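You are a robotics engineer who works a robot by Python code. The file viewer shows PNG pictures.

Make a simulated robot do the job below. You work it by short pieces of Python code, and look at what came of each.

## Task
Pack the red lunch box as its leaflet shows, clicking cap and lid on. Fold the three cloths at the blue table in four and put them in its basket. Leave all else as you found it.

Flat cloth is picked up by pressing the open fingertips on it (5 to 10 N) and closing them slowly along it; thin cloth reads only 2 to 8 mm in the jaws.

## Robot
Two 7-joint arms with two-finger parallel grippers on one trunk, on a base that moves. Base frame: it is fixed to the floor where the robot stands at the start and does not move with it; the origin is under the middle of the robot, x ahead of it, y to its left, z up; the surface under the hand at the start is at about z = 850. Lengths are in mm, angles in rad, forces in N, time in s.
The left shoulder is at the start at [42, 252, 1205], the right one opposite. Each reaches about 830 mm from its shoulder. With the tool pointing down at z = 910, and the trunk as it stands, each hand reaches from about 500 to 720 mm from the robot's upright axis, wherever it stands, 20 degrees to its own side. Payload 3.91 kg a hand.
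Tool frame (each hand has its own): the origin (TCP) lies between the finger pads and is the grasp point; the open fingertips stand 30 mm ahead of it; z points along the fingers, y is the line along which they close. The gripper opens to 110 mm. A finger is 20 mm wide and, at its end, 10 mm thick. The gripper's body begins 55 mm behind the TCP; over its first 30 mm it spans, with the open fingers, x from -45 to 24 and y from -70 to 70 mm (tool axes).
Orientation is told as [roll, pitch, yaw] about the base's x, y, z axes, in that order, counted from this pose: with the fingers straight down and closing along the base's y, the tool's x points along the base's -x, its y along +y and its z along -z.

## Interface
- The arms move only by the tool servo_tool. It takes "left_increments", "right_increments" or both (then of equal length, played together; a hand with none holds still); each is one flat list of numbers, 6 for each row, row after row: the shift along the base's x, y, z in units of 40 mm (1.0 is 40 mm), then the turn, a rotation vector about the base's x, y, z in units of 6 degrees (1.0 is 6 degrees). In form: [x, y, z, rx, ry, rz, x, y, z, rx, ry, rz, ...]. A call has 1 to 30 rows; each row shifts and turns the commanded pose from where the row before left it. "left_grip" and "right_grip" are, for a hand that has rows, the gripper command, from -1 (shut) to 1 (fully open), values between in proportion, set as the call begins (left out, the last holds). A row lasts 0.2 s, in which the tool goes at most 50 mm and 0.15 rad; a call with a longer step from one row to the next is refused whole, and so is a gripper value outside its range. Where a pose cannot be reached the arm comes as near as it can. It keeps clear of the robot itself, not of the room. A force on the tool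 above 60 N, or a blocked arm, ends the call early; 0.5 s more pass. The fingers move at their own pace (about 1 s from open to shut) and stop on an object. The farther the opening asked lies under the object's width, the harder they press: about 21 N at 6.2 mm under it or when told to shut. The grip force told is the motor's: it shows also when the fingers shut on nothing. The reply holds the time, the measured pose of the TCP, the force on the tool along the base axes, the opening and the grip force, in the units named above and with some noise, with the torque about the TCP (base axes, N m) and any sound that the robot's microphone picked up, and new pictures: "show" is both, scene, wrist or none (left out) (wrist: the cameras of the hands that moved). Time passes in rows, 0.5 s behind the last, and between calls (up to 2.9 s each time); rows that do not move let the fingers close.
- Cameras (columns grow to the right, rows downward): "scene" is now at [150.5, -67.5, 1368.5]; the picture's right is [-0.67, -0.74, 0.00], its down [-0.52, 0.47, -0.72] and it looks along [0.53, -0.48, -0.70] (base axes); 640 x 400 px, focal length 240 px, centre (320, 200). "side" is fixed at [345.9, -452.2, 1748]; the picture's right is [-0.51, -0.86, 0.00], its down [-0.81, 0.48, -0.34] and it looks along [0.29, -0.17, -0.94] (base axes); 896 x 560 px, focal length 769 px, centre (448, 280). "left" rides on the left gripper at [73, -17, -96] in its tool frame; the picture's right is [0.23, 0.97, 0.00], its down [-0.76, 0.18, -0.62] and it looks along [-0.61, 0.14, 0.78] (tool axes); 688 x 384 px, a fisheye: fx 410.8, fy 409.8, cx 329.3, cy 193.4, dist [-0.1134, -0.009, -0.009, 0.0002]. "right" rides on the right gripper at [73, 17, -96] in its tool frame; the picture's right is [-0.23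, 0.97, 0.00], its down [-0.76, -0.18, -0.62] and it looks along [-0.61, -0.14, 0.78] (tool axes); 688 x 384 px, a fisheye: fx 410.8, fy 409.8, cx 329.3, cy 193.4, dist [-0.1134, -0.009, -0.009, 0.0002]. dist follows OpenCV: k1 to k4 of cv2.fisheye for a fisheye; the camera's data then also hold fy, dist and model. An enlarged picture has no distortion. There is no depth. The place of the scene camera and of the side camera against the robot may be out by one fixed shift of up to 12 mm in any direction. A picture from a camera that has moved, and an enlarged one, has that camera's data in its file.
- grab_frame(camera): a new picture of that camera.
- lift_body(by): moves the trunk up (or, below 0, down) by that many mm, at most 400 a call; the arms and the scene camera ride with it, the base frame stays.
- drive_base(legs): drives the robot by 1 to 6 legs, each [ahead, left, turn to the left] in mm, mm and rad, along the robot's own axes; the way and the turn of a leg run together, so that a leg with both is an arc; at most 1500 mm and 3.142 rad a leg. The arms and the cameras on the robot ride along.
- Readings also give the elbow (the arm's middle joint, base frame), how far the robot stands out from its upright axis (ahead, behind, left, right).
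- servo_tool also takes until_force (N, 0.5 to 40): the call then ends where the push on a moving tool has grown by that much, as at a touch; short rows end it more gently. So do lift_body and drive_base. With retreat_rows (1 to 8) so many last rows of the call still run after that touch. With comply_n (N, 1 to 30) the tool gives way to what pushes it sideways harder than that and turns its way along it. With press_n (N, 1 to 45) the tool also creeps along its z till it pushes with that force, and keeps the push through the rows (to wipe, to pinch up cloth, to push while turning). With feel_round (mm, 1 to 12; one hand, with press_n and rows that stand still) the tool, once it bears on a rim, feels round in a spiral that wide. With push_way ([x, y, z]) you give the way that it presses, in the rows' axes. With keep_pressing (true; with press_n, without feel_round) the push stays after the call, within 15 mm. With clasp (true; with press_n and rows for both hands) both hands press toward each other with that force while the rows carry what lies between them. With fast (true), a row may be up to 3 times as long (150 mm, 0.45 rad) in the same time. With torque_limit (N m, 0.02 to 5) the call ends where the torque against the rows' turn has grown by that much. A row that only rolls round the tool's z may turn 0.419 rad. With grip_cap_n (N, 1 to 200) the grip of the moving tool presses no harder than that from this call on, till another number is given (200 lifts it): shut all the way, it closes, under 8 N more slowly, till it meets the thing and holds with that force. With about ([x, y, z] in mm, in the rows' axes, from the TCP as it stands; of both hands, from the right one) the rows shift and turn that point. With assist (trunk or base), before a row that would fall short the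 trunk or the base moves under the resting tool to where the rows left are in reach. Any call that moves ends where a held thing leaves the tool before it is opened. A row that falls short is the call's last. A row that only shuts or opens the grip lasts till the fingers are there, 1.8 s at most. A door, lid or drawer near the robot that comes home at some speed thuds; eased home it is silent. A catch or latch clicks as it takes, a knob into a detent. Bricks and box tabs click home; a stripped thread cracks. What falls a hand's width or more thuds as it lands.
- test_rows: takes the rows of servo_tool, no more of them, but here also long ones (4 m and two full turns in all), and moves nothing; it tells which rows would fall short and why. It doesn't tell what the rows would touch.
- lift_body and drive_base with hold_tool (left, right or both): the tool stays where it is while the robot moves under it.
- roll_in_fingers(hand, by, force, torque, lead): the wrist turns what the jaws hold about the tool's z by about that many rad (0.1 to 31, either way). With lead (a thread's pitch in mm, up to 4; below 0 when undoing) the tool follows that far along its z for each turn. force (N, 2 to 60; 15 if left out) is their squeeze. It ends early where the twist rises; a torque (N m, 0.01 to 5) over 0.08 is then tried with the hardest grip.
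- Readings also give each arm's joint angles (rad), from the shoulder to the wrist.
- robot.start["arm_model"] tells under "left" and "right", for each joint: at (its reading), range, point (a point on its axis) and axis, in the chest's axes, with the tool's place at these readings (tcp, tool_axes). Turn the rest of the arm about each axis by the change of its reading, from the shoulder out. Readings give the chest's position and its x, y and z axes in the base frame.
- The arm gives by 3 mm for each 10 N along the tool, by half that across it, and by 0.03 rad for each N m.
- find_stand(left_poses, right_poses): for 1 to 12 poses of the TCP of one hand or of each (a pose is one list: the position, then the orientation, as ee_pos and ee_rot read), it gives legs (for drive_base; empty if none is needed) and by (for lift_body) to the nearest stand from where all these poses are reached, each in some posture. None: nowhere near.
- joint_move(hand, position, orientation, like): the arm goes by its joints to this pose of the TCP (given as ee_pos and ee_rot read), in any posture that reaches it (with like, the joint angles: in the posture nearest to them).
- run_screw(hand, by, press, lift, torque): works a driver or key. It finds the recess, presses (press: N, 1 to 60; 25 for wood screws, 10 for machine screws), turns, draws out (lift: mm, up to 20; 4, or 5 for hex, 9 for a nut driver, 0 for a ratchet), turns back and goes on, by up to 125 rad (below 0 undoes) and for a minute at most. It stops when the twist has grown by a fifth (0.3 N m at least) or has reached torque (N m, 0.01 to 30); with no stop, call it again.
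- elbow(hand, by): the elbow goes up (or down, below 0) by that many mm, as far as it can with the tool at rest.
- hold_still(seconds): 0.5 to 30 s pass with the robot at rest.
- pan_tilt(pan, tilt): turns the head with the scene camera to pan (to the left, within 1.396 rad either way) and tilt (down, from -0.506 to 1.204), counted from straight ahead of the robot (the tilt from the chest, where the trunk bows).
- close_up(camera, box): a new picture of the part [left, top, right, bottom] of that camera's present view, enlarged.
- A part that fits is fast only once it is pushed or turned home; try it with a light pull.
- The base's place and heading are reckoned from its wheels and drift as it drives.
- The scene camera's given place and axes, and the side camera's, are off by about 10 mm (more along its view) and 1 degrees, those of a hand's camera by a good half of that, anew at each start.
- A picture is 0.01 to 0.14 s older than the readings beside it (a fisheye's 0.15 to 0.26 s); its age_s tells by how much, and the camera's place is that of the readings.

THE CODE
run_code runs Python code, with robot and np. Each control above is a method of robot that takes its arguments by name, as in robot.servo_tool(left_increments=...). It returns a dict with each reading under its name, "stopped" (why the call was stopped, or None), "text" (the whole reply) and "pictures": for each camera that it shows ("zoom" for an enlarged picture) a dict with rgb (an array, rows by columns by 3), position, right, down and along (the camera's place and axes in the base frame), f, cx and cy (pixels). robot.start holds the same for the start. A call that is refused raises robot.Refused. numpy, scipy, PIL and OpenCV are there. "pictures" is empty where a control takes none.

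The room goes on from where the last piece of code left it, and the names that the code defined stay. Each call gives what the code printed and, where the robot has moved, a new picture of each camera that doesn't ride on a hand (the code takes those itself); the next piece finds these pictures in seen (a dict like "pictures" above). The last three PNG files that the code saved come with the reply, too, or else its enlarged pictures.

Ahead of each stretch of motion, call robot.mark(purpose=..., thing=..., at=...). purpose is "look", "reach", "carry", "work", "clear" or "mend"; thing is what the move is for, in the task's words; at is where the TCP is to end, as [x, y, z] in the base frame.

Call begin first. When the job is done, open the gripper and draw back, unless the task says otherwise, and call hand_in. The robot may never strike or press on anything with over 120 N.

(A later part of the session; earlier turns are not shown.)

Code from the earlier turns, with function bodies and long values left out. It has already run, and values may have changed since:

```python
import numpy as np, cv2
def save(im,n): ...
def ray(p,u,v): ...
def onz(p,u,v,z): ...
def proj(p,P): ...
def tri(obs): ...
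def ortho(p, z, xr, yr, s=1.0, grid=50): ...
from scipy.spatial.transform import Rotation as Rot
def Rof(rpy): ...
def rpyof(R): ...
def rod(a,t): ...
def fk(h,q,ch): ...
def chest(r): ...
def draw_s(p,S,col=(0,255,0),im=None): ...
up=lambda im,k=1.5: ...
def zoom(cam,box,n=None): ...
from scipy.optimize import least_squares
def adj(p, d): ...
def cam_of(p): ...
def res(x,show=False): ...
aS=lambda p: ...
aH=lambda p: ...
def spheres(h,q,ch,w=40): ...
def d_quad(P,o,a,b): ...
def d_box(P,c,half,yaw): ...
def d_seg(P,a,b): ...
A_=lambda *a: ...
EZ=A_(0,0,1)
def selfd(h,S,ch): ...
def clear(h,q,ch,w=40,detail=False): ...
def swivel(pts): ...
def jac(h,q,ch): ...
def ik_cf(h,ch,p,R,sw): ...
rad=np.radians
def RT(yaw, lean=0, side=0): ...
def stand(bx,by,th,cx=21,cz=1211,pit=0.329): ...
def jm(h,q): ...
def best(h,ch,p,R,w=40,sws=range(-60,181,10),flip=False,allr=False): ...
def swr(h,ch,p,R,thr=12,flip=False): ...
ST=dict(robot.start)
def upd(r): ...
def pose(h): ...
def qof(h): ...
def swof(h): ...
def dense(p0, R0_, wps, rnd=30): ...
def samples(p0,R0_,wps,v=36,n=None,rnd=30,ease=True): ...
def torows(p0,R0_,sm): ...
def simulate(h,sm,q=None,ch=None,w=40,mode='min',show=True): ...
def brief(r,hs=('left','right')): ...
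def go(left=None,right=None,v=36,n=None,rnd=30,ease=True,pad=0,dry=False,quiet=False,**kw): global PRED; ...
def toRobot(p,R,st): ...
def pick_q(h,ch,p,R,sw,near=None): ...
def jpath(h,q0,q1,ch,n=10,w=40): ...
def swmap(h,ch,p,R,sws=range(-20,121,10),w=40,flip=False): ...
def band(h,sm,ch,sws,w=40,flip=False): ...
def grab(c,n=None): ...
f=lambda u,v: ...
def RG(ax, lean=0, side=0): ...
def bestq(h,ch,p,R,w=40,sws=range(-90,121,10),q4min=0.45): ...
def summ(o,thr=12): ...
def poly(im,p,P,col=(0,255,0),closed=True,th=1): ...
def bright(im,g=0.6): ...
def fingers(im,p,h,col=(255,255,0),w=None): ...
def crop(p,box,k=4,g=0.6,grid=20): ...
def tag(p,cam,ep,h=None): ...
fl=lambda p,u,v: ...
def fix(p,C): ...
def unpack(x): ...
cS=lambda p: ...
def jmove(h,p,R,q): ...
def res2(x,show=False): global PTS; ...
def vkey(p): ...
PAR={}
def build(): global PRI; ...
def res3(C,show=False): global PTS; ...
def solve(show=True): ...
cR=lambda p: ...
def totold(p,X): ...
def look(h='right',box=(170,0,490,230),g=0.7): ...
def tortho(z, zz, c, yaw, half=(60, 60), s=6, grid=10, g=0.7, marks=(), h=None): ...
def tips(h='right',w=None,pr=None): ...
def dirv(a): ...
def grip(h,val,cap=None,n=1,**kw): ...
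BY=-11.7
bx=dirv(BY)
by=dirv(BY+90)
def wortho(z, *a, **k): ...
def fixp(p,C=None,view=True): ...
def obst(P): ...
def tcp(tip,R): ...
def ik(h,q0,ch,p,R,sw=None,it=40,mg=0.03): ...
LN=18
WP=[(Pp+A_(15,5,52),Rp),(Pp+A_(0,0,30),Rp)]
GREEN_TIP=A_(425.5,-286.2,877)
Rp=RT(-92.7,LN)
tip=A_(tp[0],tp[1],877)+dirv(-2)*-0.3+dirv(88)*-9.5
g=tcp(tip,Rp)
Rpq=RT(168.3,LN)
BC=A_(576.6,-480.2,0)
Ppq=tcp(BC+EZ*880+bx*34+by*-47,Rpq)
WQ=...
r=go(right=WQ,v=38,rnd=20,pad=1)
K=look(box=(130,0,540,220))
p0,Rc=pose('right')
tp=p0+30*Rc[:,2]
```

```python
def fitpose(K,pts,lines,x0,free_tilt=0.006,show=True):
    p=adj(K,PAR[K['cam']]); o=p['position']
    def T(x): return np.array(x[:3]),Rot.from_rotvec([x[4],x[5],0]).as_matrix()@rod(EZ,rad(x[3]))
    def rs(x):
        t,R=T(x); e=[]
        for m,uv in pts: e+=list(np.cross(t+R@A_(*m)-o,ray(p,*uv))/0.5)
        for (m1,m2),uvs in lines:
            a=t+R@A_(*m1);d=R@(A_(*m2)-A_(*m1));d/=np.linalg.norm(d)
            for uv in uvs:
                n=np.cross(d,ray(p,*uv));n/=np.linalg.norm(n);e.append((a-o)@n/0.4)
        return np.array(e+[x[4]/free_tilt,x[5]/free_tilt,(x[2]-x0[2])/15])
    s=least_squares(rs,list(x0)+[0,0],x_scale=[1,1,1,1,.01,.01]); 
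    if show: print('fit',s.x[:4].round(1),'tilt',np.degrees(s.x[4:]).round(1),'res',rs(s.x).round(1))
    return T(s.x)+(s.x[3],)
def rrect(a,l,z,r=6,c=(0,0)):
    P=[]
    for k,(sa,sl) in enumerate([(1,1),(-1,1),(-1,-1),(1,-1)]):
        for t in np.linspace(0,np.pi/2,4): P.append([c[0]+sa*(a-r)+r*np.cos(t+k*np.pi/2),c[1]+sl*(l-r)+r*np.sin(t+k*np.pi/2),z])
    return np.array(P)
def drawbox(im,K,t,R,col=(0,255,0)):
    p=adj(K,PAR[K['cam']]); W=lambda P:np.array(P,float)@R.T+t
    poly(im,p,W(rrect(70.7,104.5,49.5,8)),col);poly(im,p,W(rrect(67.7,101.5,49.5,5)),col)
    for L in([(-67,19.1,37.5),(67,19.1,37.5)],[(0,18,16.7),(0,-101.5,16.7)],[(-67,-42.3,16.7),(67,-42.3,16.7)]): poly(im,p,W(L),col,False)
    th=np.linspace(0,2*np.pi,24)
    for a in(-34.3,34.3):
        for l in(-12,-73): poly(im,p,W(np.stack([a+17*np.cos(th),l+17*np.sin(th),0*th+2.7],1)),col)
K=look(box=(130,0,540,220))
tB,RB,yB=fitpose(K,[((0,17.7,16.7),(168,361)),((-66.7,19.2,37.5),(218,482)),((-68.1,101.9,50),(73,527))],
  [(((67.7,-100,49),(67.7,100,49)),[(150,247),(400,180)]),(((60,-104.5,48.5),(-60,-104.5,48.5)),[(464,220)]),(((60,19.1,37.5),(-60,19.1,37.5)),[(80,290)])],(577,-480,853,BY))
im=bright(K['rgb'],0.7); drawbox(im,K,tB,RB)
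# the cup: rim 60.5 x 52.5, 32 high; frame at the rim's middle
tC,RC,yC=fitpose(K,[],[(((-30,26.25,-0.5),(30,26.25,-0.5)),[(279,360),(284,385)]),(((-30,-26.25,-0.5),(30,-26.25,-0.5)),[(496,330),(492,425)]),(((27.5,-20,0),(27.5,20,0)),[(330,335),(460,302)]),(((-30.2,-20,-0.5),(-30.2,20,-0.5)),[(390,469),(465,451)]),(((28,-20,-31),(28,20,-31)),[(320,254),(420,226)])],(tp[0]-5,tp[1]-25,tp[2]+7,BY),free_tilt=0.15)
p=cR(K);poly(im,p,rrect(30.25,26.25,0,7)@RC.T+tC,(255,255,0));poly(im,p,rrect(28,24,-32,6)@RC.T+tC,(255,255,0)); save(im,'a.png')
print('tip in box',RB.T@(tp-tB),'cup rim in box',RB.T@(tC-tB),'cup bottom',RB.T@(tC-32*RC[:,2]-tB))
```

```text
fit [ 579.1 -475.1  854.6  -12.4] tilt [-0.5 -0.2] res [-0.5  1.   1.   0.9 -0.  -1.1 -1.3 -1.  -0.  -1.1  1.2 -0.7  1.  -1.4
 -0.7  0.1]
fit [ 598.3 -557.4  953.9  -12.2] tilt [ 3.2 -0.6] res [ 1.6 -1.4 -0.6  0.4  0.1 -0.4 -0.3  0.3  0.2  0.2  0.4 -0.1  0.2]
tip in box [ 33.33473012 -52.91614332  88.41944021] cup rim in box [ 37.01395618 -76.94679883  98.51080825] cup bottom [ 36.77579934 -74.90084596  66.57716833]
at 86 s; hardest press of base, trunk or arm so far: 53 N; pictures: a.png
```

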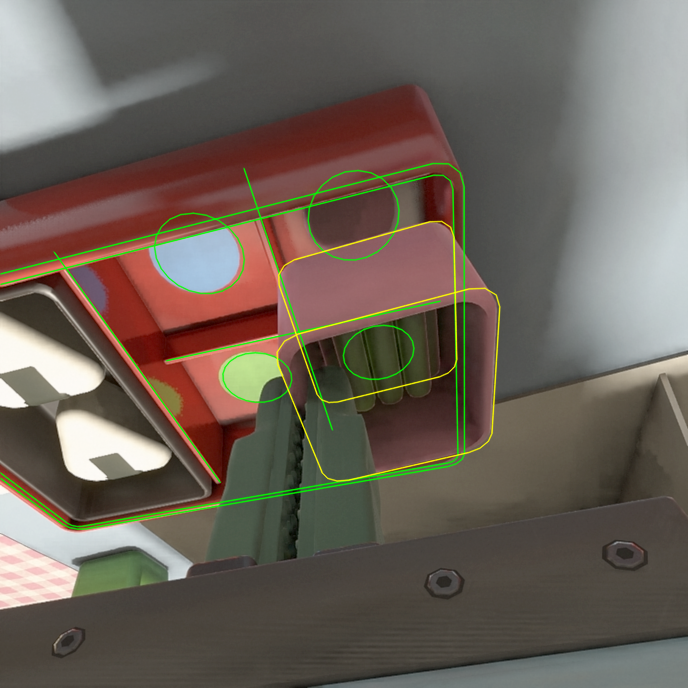

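```python
ba=RB[:,0]*A_(1,1,0);bl=RB[:,1]*A_(1,1,0)
Rn=rod(bx,rad(-3))@Rc; tip=tp+ba*-1.7+bl*4.0
g=tcp(tip,Rn)
r=go(right=[(g-EZ*8,Rn),(g-EZ*68,None)],v=9,rnd=3,until_force=3.5)
K=look(box=(130,0,540,220)); save(bright(K['rgb'],0.7),'a.png'); p0,Rc=pose('right'); tp=p0+30*Rc[:,2]; print(tp)
```

```text
t 89.7 stopped: stopped in row 10 (right hand): the force on the tool changed by as much as was asked; the commanded pose now lies on the row's line, as far along as the tool got
  right [608.4, -528.6, 910.0] [  3.1 -18.  167.6] w 2.3 gf 12.9 F [0.2, -0.2, -0.8] T [0.03, 0.04, -0.01] sw 37 [-0.08  1.88 -0.48  1.28 -0.86  1.19  0.23] {'wall': 58, 'dark': 50}
  * right joints allow a turn about the tool's z of : [3.665, -3.316]
  * hardest press of base, trunk or arm so far : 53 N
  * stops so far : 2
  * stopped in row 10 (right hand) : the force on the tool changed by as much as was asked; the commanded pose now lies on the row's line, as far along as the tool got
[ 599.01574729 -528.19299795  881.50841966]
at 90 s; hardest press of base, trunk or arm so far: 53 N; pictures: scene, side, a.png
```

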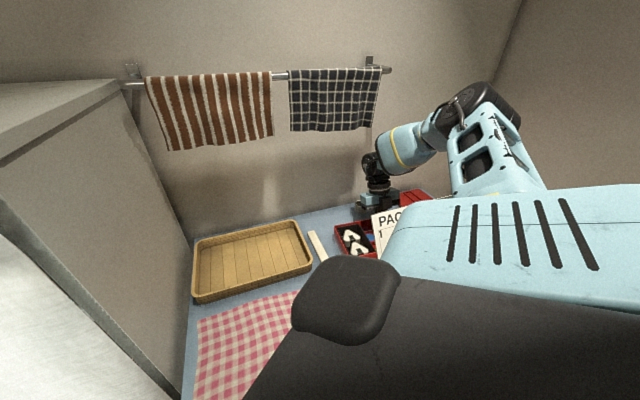

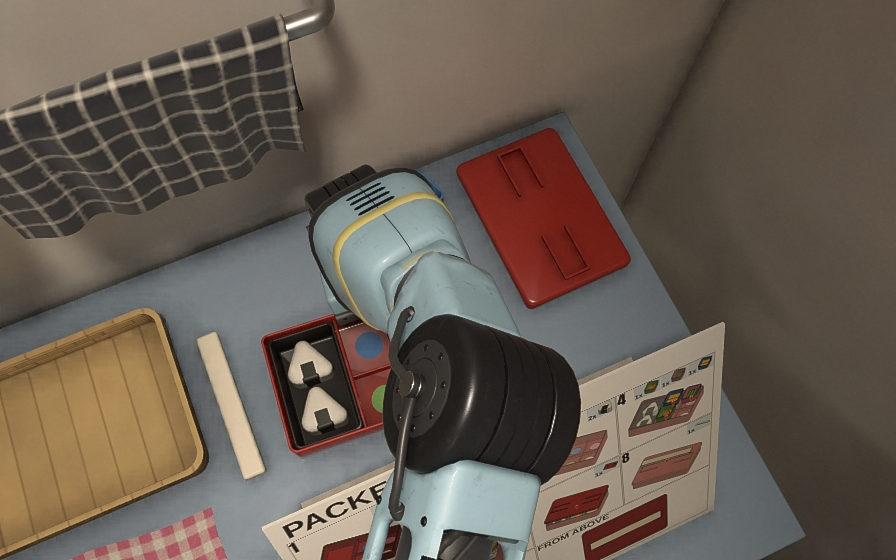

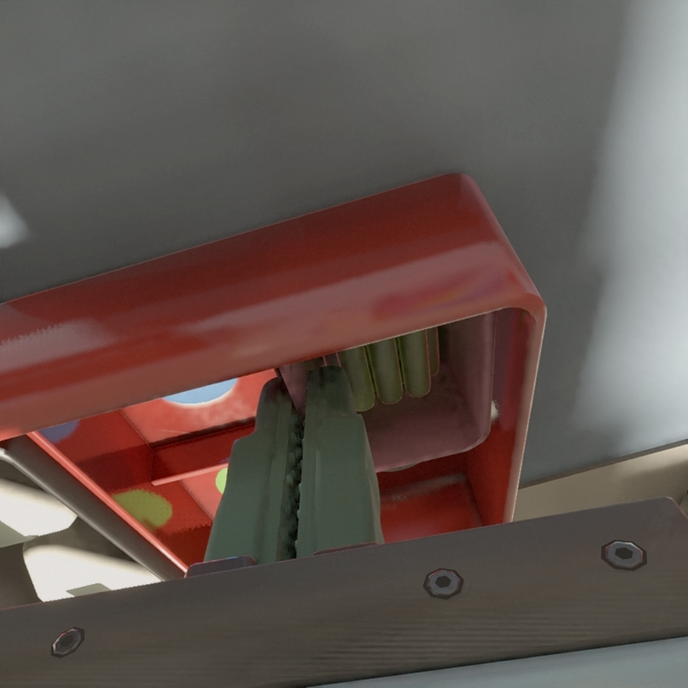

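```python
robot.mark(purpose='clear',thing='pink cup',at=[608,-529,955])
r=grip('right',12/55-1,cap=200)
p0,Rc=pose('right')
LB=18; Rb=RT(13.4,LB); Pb=tcp([738,-608,877],Rb)
WP=[(p0+A_(3,0,45),None),(A_(630,-555,960),RT(120,8)),(A_(680,-600,955),RT(45,14)),(Pb+A_(-3,0,32),Rb)]
SM=go(right=WP,v=42,rnd=15,dry=True)
q=simulate('right',SM['right'],show=False)[-1]
sm=samples(*SM['right'][-1],[(Pb,None)]);q=simulate('right',sm,q=q,w=16)[-1]
Rbq=RT(78.3,LB); Pbq=tcp(BC+EZ*881+bx*5.5+by*-10,Rbq)
WQ=[(Pb+A_(-5,0,40),None),(A_(660,-590,972),RT(35,LB)),(Pbq+EZ*62,Rbq),(Pbq,None)]
sm=samples(Pb,Rb,WQ,v=38);q=simulate('right',sm,q=q,w=3)[-1]
```

```text
t 90.2 stopped: None
  right [608.3, -528.5, 910.0] [  3.1 -17.9 167.6] w 12.2 gf 0.1 F [0.2, -0.2, -0.3] T [0.02, 0.05, -0.01] sw 37 [-0.08  1.88 -0.48  1.28 -0.86  1.19  0.23] {'wall': 59, 'dark': 50}
  * left_mean force : [0.27, -0.03, 0.08]
  * right_mean force : [0.2, -0.18, -0.38]
  * right joints allow a turn about the tool's z of : [3.665, -3.316]
  * hardest press of base, trunk or arm so far : 53 N
  * stops so far : 2
right
0 [ 610. -528.  930.] ok sw 36 [-0.02  1.92 -0.53  1.3  -0.83  1.2   0.22] {'wall': 58, 'dark': 37}
1 [ 612. -530.  955.] ok sw 35 [ 0.04  1.97 -0.59  1.31 -0.78  1.22  0.24] {'wall': 57, 'dark': 12}
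2 [ 615. -534.  956.] ok sw 34 [ 0.06  1.98 -0.63  1.3  -0.74  1.19  0.33] {'wall': 60, 'dark': 10}
3 [ 618. -538.  957.] ok sw 33 [ 0.08  1.98 -0.67  1.3  -0.69  1.16  0.41] {'wall': 65, 'dark': 10}
4 [ 621. -542.  958.] ok sw 31 [ 0.1   1.99 -0.71  1.3  -0.65  1.12  0.5 ] {'wall': 72, 'dark': 12}
5 [ 624. -546.  958.] ok sw 30 [ 0.12  2.   -0.75  1.3  -0.6   1.07  0.59] {'wall': 79, 'dark': 15}
6 [ 627. -551.  959.] ok sw 29 [ 0.13  2.02 -0.79  1.31 -0.56  1.02  0.68] {'dark': 20}
7 [ 630. -555.  960.] ok sw 27 [ 0.14  2.03 -0.82  1.32 -0.52  0.98  0.78] {'dark': 25}
8 [ 635. -559.  960.] ok sw 26 [ 0.13  2.02 -0.83  1.29 -0.47  0.97  0.86] {'dark': 28}
9 [ 640. -564.  959.] ok sw 26 [ 0.12  2.01 -0.83  1.26 -0.43  0.97  0.95] {'dark': 33}
10 [ 645. -568.  959.] ok sw 25 [ 0.11  2.01 -0.83  1.23 -0.38  0.96  1.04] {'wall': 77, 'dark': 38}
11 [ 650. -573.  958.] ok sw 24 [ 0.09  2.   -0.83  1.2  -0.34  0.96  1.14] {'wall': 73, 'dark': 43}
12 [ 655. -577.  958.] ok sw 24 [ 0.08  1.99 -0.84  1.18 -0.3   0.95  1.23] {'wall': 69, 'dark': 48}
13 [ 660. -582.  957.] ok sw 23 [ 0.06  1.99 -0.84  1.16 -0.26  0.93  1.33] {'wall': 63, 'dark': 53}
14 [ 665. -587.  956.] ok sw 22 [ 0.04  1.98 -0.84  1.14 -0.22  0.92  1.43] {'wall': 58, 'dark': 57}
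15 [ 670. -591.  956.] ok sw 21 [ 0.02  1.98 -0.84  1.12 -0.18  0.9   1.53] {'wall': 54, 'dark': 61}
16 [ 675. -596.  955.] ok sw 19 [-0.    1.98 -0.84  1.11 -0.14  0.88  1.63] {'wall': 51, 'dark': 64}
17 [ 681. -600.  954.] ok sw 18 [-0.03  1.98 -0.83  1.09 -0.11  0.86  1.74] {'wall': 48, 'dark': 66}
18 [ 692. -603.  951.] ok sw 18 [-0.08  1.97 -0.79  1.07 -0.08  0.82  1.85] {'wall': 43, 'dark': 66}
19 [ 703. -605.  946.] ok sw 17 [-0.14  1.96 -0.75  1.04 -0.05  0.79  1.97] {'wall': 37, 'dark': 66}
20 [ 714. -607.  942.] ok sw 16 [-0.21  1.96 -0.7   1.02 -0.03  0.75  2.09] {'wall': 32, 'dark': 62}
21 [ 722. -609.  939.] ok sw 14 [-0.28  1.96 -0.66  1.   -0.01  0.72  2.18] {'wall': 29, 'dark': 56}
22 [ 726. -610.  938.] ok sw 14 [-0.31  1.96 -0.64  0.98 -0.    0.71  2.23] {'wall': 28, 'dark': 53}
every row is in reach
0 [ 727. -610.  929.] ok sw 14 [-0.34  1.94 -0.59  0.97 -0.01  0.71  2.23] {'wall': 27, 'dark': 53}
1 [ 728. -610.  912.] ok sw 15 [-0.44  1.91 -0.5   0.93 -0.03  0.7   2.23] {'wall': 25, 'dark': 53}
2 [ 729. -610.  906.] ok sw 15 [-0.48  1.9  -0.46  0.92 -0.03  0.7   2.23] {'wall': 25, 'dark': 54}
0 [ 727. -610.  923.] ok sw 15 [-0.37  1.93 -0.57  0.96 -0.02  0.7   2.23] {'wall': 27, 'dark': 53}
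1 [ 716. -608.  947.] ok sw 15 [-0.19  1.98 -0.73  1.05 -0.01  0.7   2.18] {'wall': 36, 'dark': 61}
2 [ 697. -602.  957.] ok sw 16 [-0.03  2.01 -0.85  1.15 -0.02  0.7   2.06] {'wall': 50, 'dark': 62}
3 [ 677. -595.  965.] ok sw 17 [ 0.09  2.04 -0.96  1.24 -0.02  0.7   1.93] {'wall': 66, 'dark': 67}
4 [ 659. -587.  971.] ok sw 18 [ 0.18  2.08 -1.03  1.32 -0.04  0.71  1.82] {'dark': 71}
5 [ 646. -574.  972.] ok sw 20 [ 0.24  2.1  -1.06  1.39 -0.06  0.71  1.72] {'dark': 72}
6 [ 633. -560.  972.] ok sw 21 [ 0.28  2.11 -1.08  1.45 -0.09  0.71  1.64] {'dark': 73}
7 [ 620. -547.  972.] ok sw 22 [ 0.32  2.13 -1.09  1.51 -0.12  0.71  1.56] {'dark': 74}
8 [ 608. -533.  972.] ok sw 23 [ 0.35  2.15 -1.1   1.57 -0.16  0.71  1.48] {'leaf': 80, 'dark': 76}
9 [ 595. -519.  972.] ok sw 24 [ 0.37  2.16 -1.1   1.63 -0.19  0.71  1.41] {'leaf': 77, 'dark': 79}
10 [ 583. -506.  969.] ok sw 25 [ 0.39  2.17 -1.1   1.68 -0.23  0.71  1.35] {'leaf': 73}
11 [ 578. -500.  948.] ok sw 25 [ 0.38  2.13 -1.1   1.69 -0.26  0.68  1.32] {'leaf': 59}
12 [ 578. -500.  922.] ok sw 25 [ 0.35  2.07 -1.09  1.67 -0.27  0.64  1.31] {'leaf': 44}
13 [ 578. -500.  910.] ok sw 25 [ 0.34  2.04 -1.09  1.65 -0.28  0.62  1.31] {'leaf': 39}
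at 90 s; hardest press of base, trunk or arm so far: 53 N; pictures: scene, side
```

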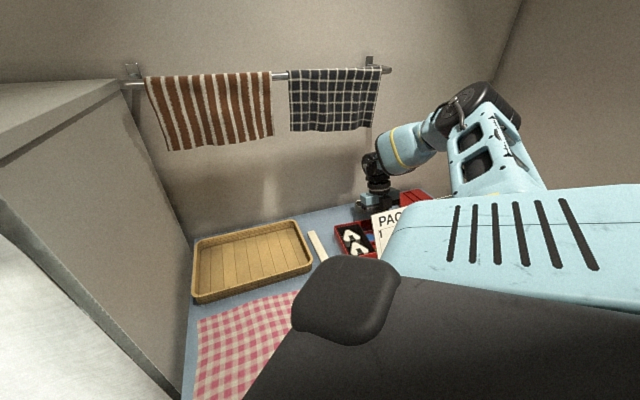

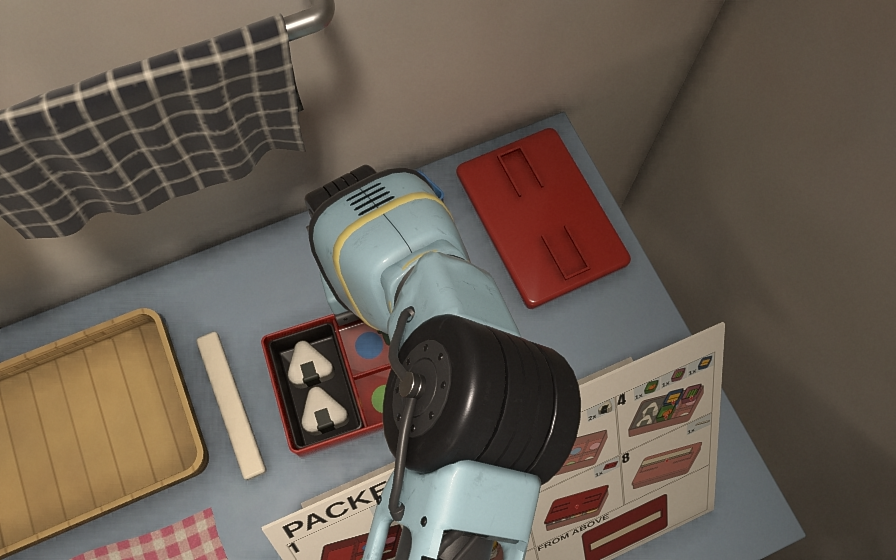

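```python
LB=20; Rb=RT(13.4,LB); Pb=tcp([737,-609,877],Rb)
WP=[(p0+A_(3,0,45),None),(A_(630,-555,960),RT(120,8)),(A_(680,-600,955),RT(45,15)),(Pb+A_(-3,0,32),Rb)]
robot.mark(purpose='reach',thing='blue cup',at=[float(x) for x in Pb])
r=go(right=WP,v=42,rnd=15,pad=1,right_grip=17/55-1)
K=look(box=(150,0,510,220)); save(bright(K['rgb'],0.7),'a.png'); p0,Rc=pose('right'); tp=p0+30*Rc[:,2]; print(tp)
save(tortho(K,885,tp,13.4,(60,80),5,marks=tips(),g=0.8),'b.png')
```

```text
t 95.3 stopped: None
  right [724.6, -612.0, 937.9] [ -0.1 -20.1  13.1] w 17.2 gf 0.0 F [-0.6, 0.2, 0.6] T [-0.03, -0.04, -0.01] sw 16 [-0.24  1.96 -0.68  1.02  0.02  0.67  2.2 ] {'wall': 32, 'dark': 61}
  * right joints allow a turn about the tool's z of : [1.222, -5.585]
  * hardest press of base, trunk or arm so far : 53 N
  * stops so far : 2
[ 734.65942293 -609.71686964  909.72917598]
at 95 s; hardest press of base, trunk or arm so far: 53 N; pictures: scene, side, a.png, b.png
```

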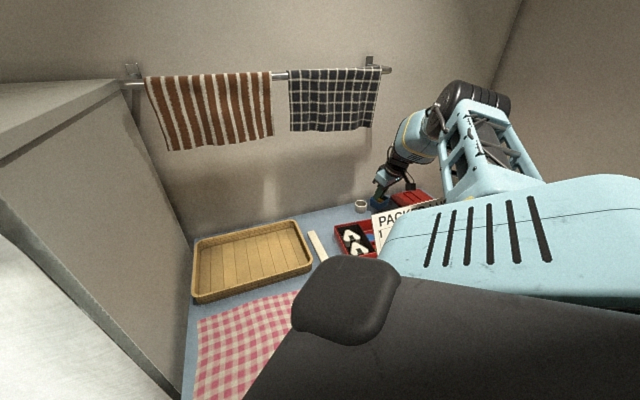

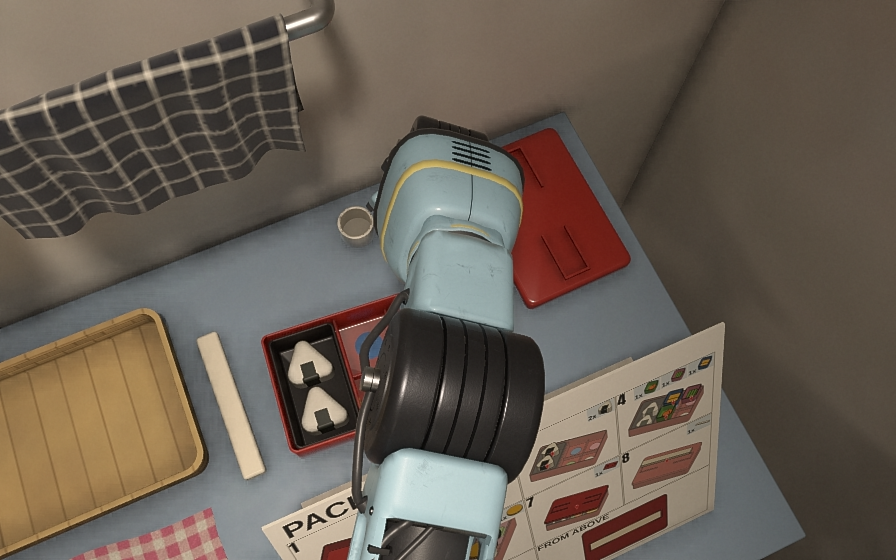

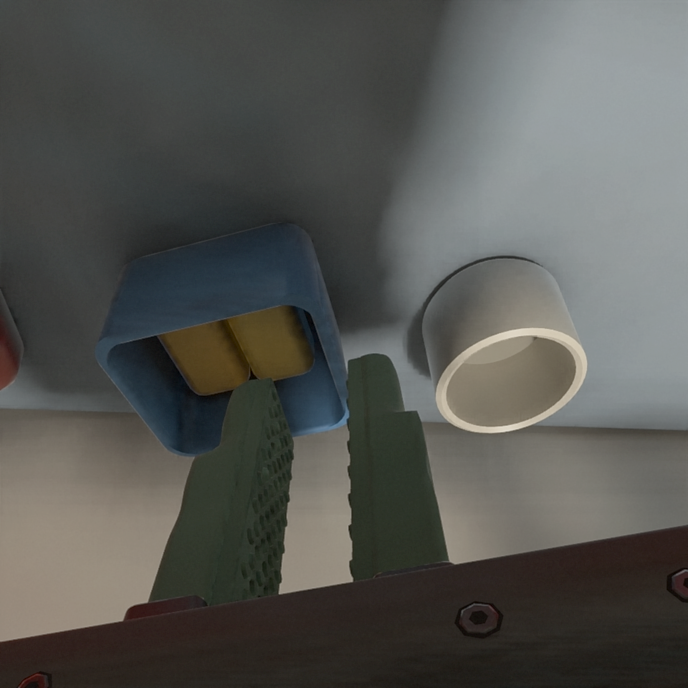

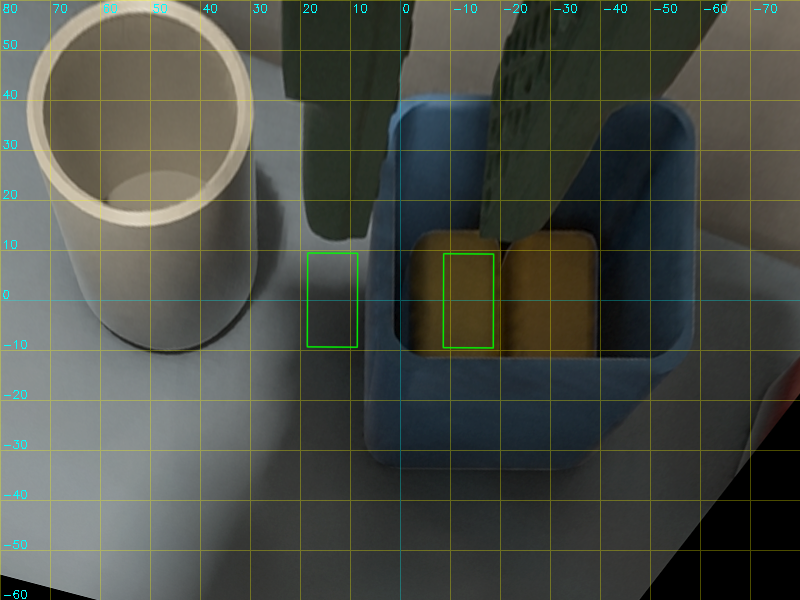

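```python
POT=A_(757.5,-551.1,886.3)
tip=A_(tp[0],tp[1],880)+dirv(13.4)*9.0+dirv(103.4)*3.0; g=tcp(tip,Rb)
r=go(right=[(g+EZ*18,Rb),(g,None)],v=12,rnd=5,until_force=4)
assert r['stopped'] is None
r=grip('right',-1,cap=14); assert 1<ST['right_width']<5
Rbq=RT(78.0,LB); Pbq=tcp(A_(579,-475,882)+bx*5.5+by*-12,Rbq)
p0,Rc=pose('right')
WQ=[(p0+A_(-3,0,42),None),(A_(665,-585,976),RT(35,LB)),(Pbq+EZ*62,Rbq)]
robot.mark(purpose='carry',thing='blue cup into its cell',at=[float(x) for x in Pbq])
r=go(right=WQ,v=36,rnd=20,pad=1)
K=look(box=(130,0,540,220)); im=bright(K['rgb'],0.6); save(im,'a.png'); p0,Rc=pose('right'); tp=p0+30*Rc[:,2]; print(tp)
im=im.copy(); drawbox(im,K,tB,RB); save(im,'b.png')
```

```text
t 97.0 stopped: None
  right [733.0, -606.9, 909.1] [ -0.1 -20.1  13.3] w 17.0 gf 0.2 F [-0.1, 0.5, 2.5] T [-0.05, -0.07, -0.01] sw 17 [-0.43  1.9  -0.49  0.95 -0.02  0.66  2.22] {'wall': 25, 'dark': 56}
  * right joints allow a turn about the tool's z of : [1.047, -5.585]
  * hardest press of base, trunk or arm so far : 53 N
  * stops so far : 2
t 97.9 stopped: None
  right [732.5, -607.3, 909.3] [ -0.4 -19.9  13.4] w 2.3 gf 20.3 F [-0.8, -0.1, 3.6] T [-0.22, -0.08, -0.03] sw 17 [-0.42  1.9  -0.49  0.95 -0.02  0.66  2.22] {'wall': 25, 'dark': 55}
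  * left_mean force : [0.13, 0.14, 0.22]
  * right_mean force : [-0.74, 0.35, 3.2]
  * right joints allow a turn about the tool's z of : [1.047, -5.585]
  * hardest press of base, trunk or arm so far : 53 N
  * stops so far : 2
t 100.8 stopped: None
  right [579.9, -497.7, 971.0] [  0.4 -20.2  78. ] w 2.3 gf 12.7 F [-0.1, 0.2, -0.3] T [-0.03, 0.0, -0.01] sw 26 [ 0.4   2.17 -1.1   1.68 -0.2   0.74  1.28] {'leaf': 72}
  * right joints allow a turn about the tool's z of : [2.618, -4.887]
  * hardest press of base, trunk or arm so far : 53 N
  * stops so far : 2
[ 581.85451487 -487.51249351  942.85049586]
at 101 s; hardest press of base, trunk or arm so far: 53 N; pictures: scene, side, a.png, b.png
```

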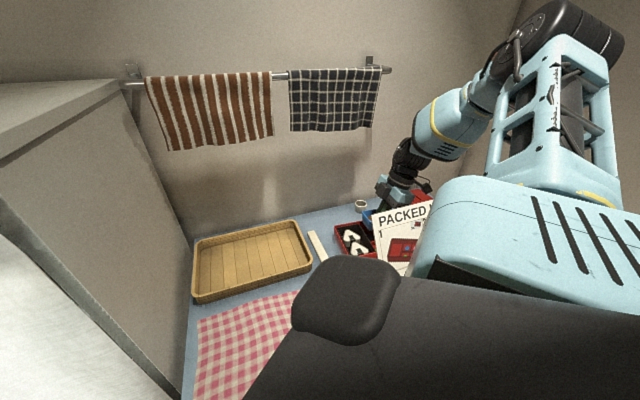

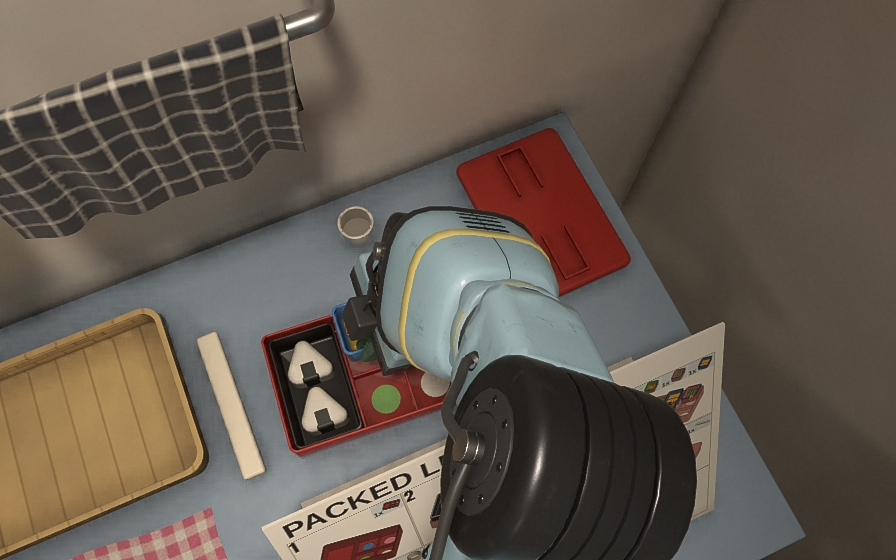

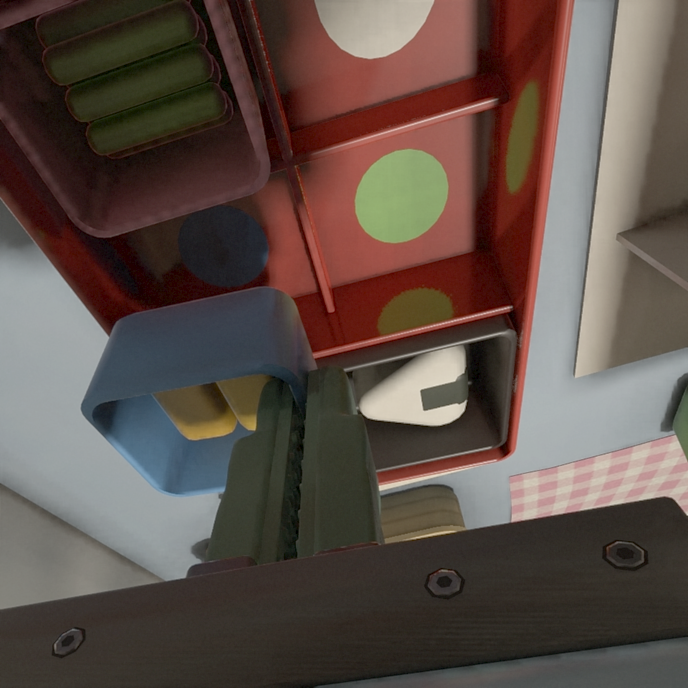

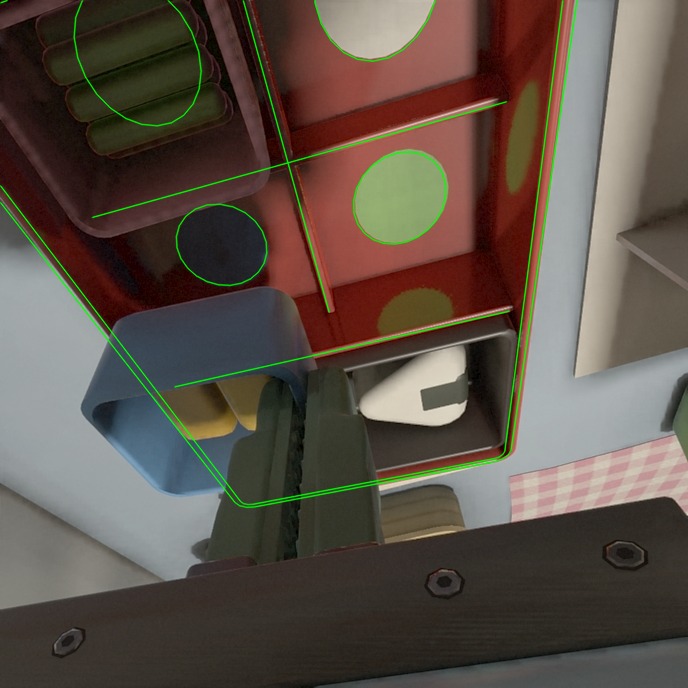

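```python
K=look(box=(130,0,540,220))
tB,RB,yB=fitpose(K,[((0,17.7,16.7),(332,311)),((-66.7,19.2,37.5),(511,309)),((-68.1,101.9,50),(511,457)),((-34.3,-12,2.7),(402,196)),((34.3,-12,2.7),(223.5,246)),((0,-42.3,16.7),(293,162)),((-66.7,-42.3,16.7),(503,99))],
  [(((70.7,-100,48.5),(70.7,100,48.5)),[(20,216),(100,322)]),(((-70.7,-100,48.5),(-70.7,100,48.5)),[(572,10),(537,290)])],(579,-475,854.6,BY))
tC,RC,yC=fitpose(K,[],[(((30.25,-20,-0.5),(30.25,20,-0.5)),[(100,435),(150,484)]),(((-20,-23.7,0),(20,-23.7,0)),[(130,397),(250,375)]),(((-20,26.25,-0.5),(20,26.25,-0.5)),[(180,495),(215,491)]),(((-20,-24,-31),(20,-24,-31)),[(140,310),(250,288)]),(((-29,-20,-15),(-29,20,-15)),[(311,350)])],(tp[0]+28,tp[1]-6,tp[2]+8,BY),free_tilt=0.1)
im=bright(K['rgb'],0.6); drawbox(im,K,tB,RB);p=cR(K);poly(im,p,rrect(30.25,26.25,0,7)@RC.T+tC,(255,255,0));poly(im,p,rrect(28,24,-32,6)@RC.T+tC,(255,255,0)); save(im,'a.png')
print('tip in box',RB.T@(tp-tB),'cup rim in box',RB.T@(tC-tB),'cup bottom',RB.T@(tC-32*RC[:,2]-tB))
save(tortho(K,tp[2]+7,tp,yB,(80,60),5,marks=tips(),g=0.6),'b.png')
```

```text
fit [ 577.9 -474.5  854.   -11.7] tilt [ 0.2 -0.1] res [ 0.5 -0.2 -0.   0.3 -0.4 -0.5  0.6  0.3  0.5 -1.8  0.7  0.4 -1.1 -0.7
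 -0.8  1.5  1.3  0.9 -0.1 -2.  -1.1 -0.8  0.5  0.1 -0.9  0.5 -0.4 -0. ]
fit [ 605.2 -496.7  953.8  -14.1] tilt [-1.   1.7] res [ 0.8 -0.2  0.1  0.4  0.7 -0.3 -0.4 -0.4 -0.4 -0.2  0.3  0.2]
tip in box [  6.63548059 -11.64635262  88.88155364] cup rim in box [ 31.38806263 -15.91407568  99.82791775] cup bottom [ 30.53258305 -16.75540909  67.85042077]
at 101 s; hardest press of base, trunk or arm so far: 53 N; pictures: a.png, b.png
```

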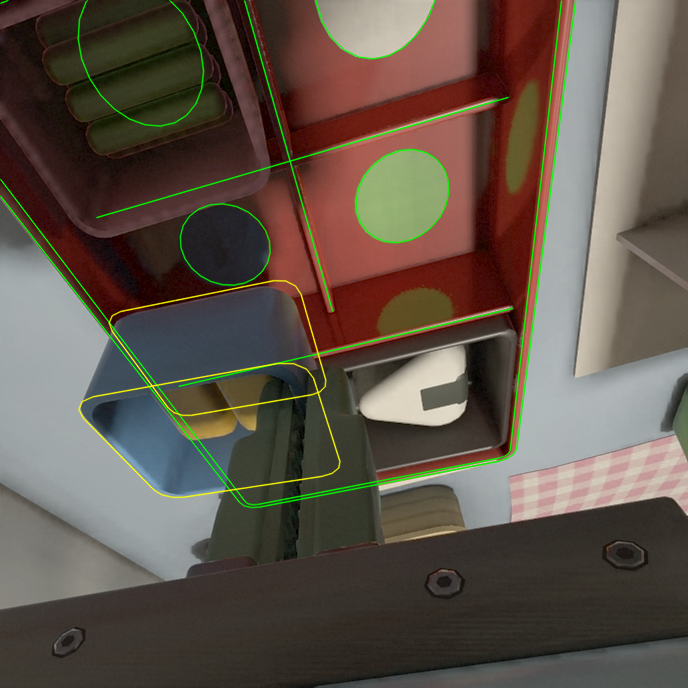

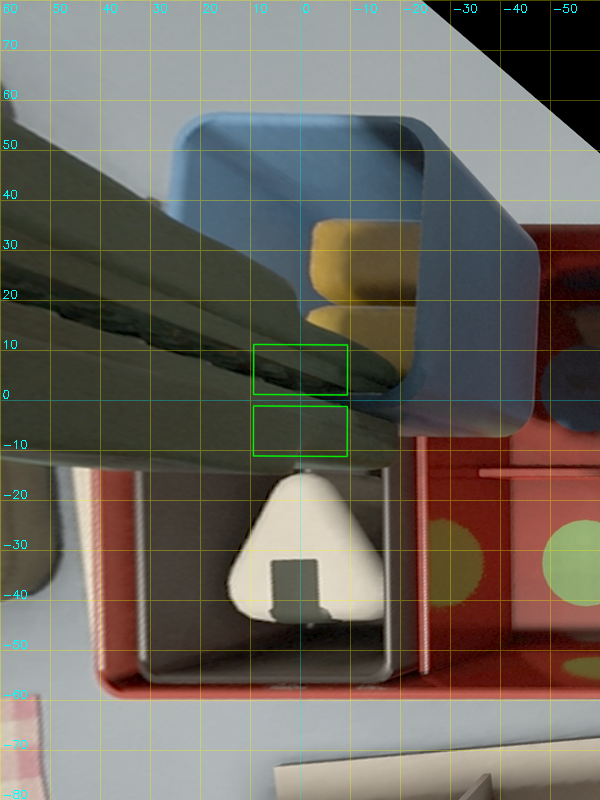

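```python
Rn=rod(by,rad(-3))@rod(EZ,rad(0.5))@Rc; tip=tp+bx*-1.6+by*-0.6; g=tcp(tip,Rn)
r=go(right=[(g-EZ*8,Rn),(g-EZ*66,None)],v=9,rnd=3,until_force=3.5)
p0,Rc=pose('right'); tp=p0+30*Rc[:,2]; print(tp)
if tp[2]<886:
    robot.mark(purpose='clear',thing='blue cup',at=[float(x) for x in p0+EZ*45])
    r=grip('right',12/55-1,cap=200)
K=look(box=(130,0,540,220)); save(bright(K['rgb'],0.7),'a.png')
p0,Rc=pose('right')
LG=22; Rg=RT(-96.5,LG); Pg=tcp(GREEN_TIP,Rg)
WP=[(p0+EZ*45,None),(A_(580,-440,965),RT(20,8)),(A_(560,-310,965),RT(-80,14)),(Pg+A_(30,5,55),Rg),(Pg+EZ*30,Rg)]
SM=go(right=WP,v=42,rnd=15,dry=True)
```

```text
t 103.5 stopped: stopped in row 8 (right hand): the force on the tool changed by as much as was asked; the commanded pose now lies on the row's line, as far along as the tool got
  right [576.9, -497.3, 927.4] [ -2.7 -19.9  79.6] w 2.3 gf 12.0 F [-0.2, 0.2, 0.3] T [-0.06, -0.02, -0.02] sw 26 [ 0.4   2.09 -1.14  1.7  -0.21  0.6   1.23] {'leaf': 39}
  * right joints allow a turn about the tool's z of : [2.793, -4.887]
  * hardest press of base, trunk or arm so far : 53 N
  * stops so far : 2
  * stopped in row 8 (right hand) : the force on the tool changed by as much as was asked; the commanded pose now lies on the row's line, as far along as the tool got
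[ 580.12876557 -487.53169502  899.219239  ]
right
0 [ 577. -497.  948.] ok sw 25 [ 0.41  2.13 -1.14  1.72 -0.2   0.63  1.24] {'leaf': 52}
1 [ 577. -494.  972.] ok sw 24 [ 0.41  2.2  -1.12  1.75 -0.18  0.64  1.29] {'leaf': 71}
2 [ 577. -487.  971.] ok sw 22 [ 0.34  2.23 -1.09  1.8  -0.14  0.57  1.41] {'leaf': 74}
3 [ 578. -480.  970.] ok sw 19 [ 0.28  2.27 -1.06  1.84 -0.1   0.51  1.53] {'leaf': 78}
4 [ 578. -472.  969.] ok sw 16 [ 0.21  2.3  -1.02  1.88 -0.05  0.45  1.65] {'leaf': 73}
5 [ 579. -465.  968.] ok sw 13 [ 0.13  2.34 -0.98  1.91  0.01  0.4   1.77] {'leaf': 64}
6 [ 579. -458.  967.] ok sw 9 [ 0.06  2.38 -0.94  1.93  0.07  0.36  1.88] {'leaf': 57}
7 [ 579. -450.  966.] ok sw 6 [-0.01  2.43 -0.91  1.96  0.13  0.33  1.99] {'leaf': 51}
8 [ 580. -443.  965.] ok sw 3 [-0.08  2.48 -0.87  1.97  0.2   0.31  2.1 ] {'leaf': 47}
9 [ 579. -434.  965.] ok sw 0 [-0.13  2.52 -0.85  2.    0.28  0.28  2.2 ] {'leaf': 42}
10 [ 578. -424.  965.] ok sw 1 [-0.13  2.54 -0.82  2.03  0.18  0.23  2.45] {'leaf': 38}
11 [ 576. -414.  965.] ok sw 3 [-0.11  2.54 -0.78  2.06 -0.11  0.19  2.89] {'leaf': 36}
12 [ 574. -404.  965.] FAIL sw 3 [-0.13  2.54 -0.77  2.08 -0.05  0.16  2.97] {'leaf': 38}
13 [ 573. -394.  965.] FAIL sw 2 [-0.16  2.54 -0.76  2.09  0.09  0.11  2.97] {'leaf': 41}
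14 [ 571. -384.  965.] FAIL sw 2 [-0.18  2.54 -0.74  2.13  0.23  0.05  2.97] {'leaf': 41}
15 [ 570. -374.  965.] FAIL sw 2 [-0.19  2.54 -0.71  2.17  0.39 -0.03  2.97] {'leaf': 27}
16 [ 568. -364.  965.] FAIL sw 4 [-0.2   2.54 -0.66  2.21  0.55 -0.12  2.97] {'leaf': 14}
17 [ 567. -354.  965.] FAIL sw 6 [-0.21  2.54 -0.6   2.25  0.73 -0.22  2.97] {'leaf': 2}
18 [ 565. -344.  965.] ok sw 14 [-0.14  2.54 -0.46  2.15  1.84 -0.45  2.05] {'leaf': 53}
19 [ 564. -334.  965.] ok sw 16 [-0.16  2.53 -0.41  2.15  1.86 -0.5   2.2 ] {'leaf': 61}
20 [ 562. -324.  965.] ok sw 17 [-0.18  2.53 -0.36  2.14  1.88 -0.55  2.34] {'leaf': 65}
21 [ 561. -314.  965.] ok sw 18 [-0.2   2.54 -0.31  2.13  1.92 -0.59  2.47] {'leaf': 65}
22 [ 537. -301.  964.] ok sw 21 [-0.21  2.53 -0.25  2.19  1.85 -0.67  2.71] {'leaf': 49}
23 [ 499. -286.  962.] FAIL sw 23 [-0.23  2.54 -0.16  2.29  1.79 -0.75  2.97] {'leaf': 38}
24 [ 462. -273.  959.] FAIL sw 24 [-0.23  2.54 -0.12  2.3   1.92 -0.81  2.97] {'leaf': 40}
25 [ 438. -273.  944.] FAIL sw 23 [-0.25  2.54 -0.15  2.33  1.93 -0.76  2.97] {'leaf': 33}
26 [ 427. -275.  935.] FAIL sw 22 [-0.27  2.54 -0.16  2.34  1.92 -0.73  2.97] {'leaf': 29}
right hand would fall short: row 13, 14, 15, 16, 17, 18, 19, 20, 21, 22, 23, 24, 25 (row 13: joint 2, 7 at its end (1 is at the shoulder); short by 3.0 mm and 0.035 rad; another posture of the arm reaches the last pose; with assist the robot looks for a place from which the rows are in reach)
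at 104 s; hardest press of base, trunk or arm so far: 53 N; pictures: scene, side, a.png
```

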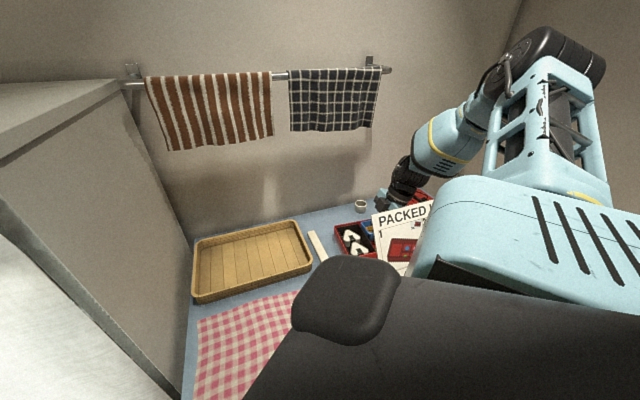

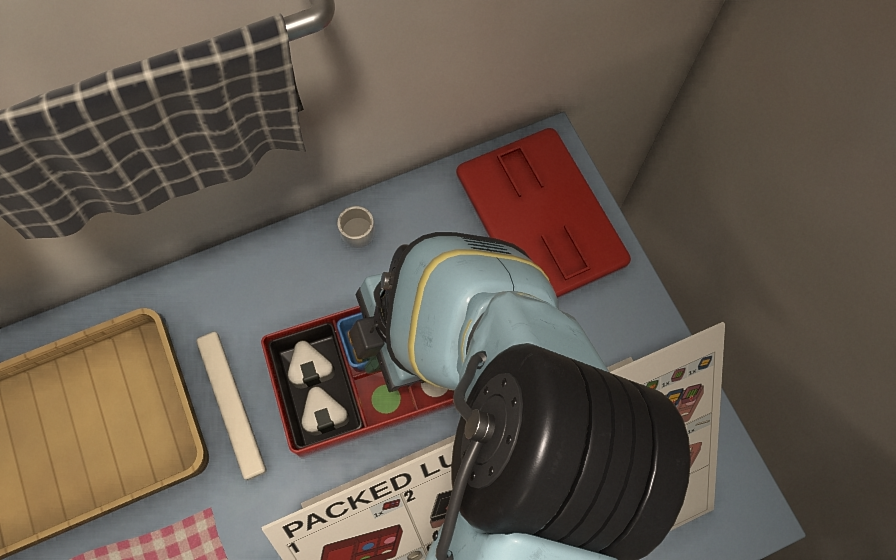

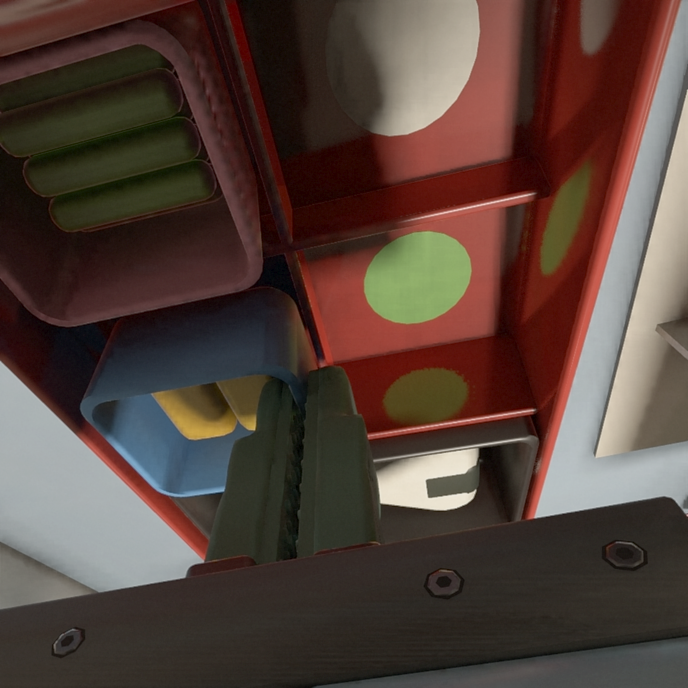

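```python
K=look(box=(130,0,540,220))
tB,RB,yB=fitpose(K,[((-66.7,19.2,37.5),(536,411)),((-34.3,-12,2.7),(418,277)),((0,-42.3,16.7),(288,248)),((-66.7,-42.3,16.7),(543,196))],
  [(((70.7,-100,48.5),(70.7,100,48.5)),[(20,383),(180,540)]),(((-70.7,-100,48.5),(-70.7,100,48.5)),[(683,10),(541,490)]),(((60,19.1,37.5),(-60,19.1,37.5)),[(380,435)])],(579,-475,854.6,BY))
im=bright(K['rgb'],0.6); drawbox(im,K,tB,RB); save(im,'a.png')
print('tip in box',RB.T@(tp-tB))
o=tB+RB@A_(20,-12,0)
save(np.hstack([tortho(K,tB[2]+19,o,yB,(60,50),5,marks=tips(),g=0.5),tortho(K,tp[2]+8,o,yB,(60,50),5,marks=tips(),g=0.5)]),'b.png')
Sn=tag(zoom('side',[300,285,460,400]),'side',1); save(bright(Sn['rgb'],0.7),'c.png')
```

```text
fit [ 580.6 -477.8  856.   -13. ] tilt [-0.1 -0.4] res [-0.7  0.6  0.9 -2.2  1.7  1.1  1.5  0.   0.5  1.2 -2.1 -1.7  0.   1.2
 -0.2 -0.  -0.3 -0.4 -1.3  0.1]
tip in box [ 2.08409813 -9.56560336 43.21364335]
at 104 s; hardest press of base, trunk or arm so far: 53 N; pictures: a.png, b.png, c.png
```

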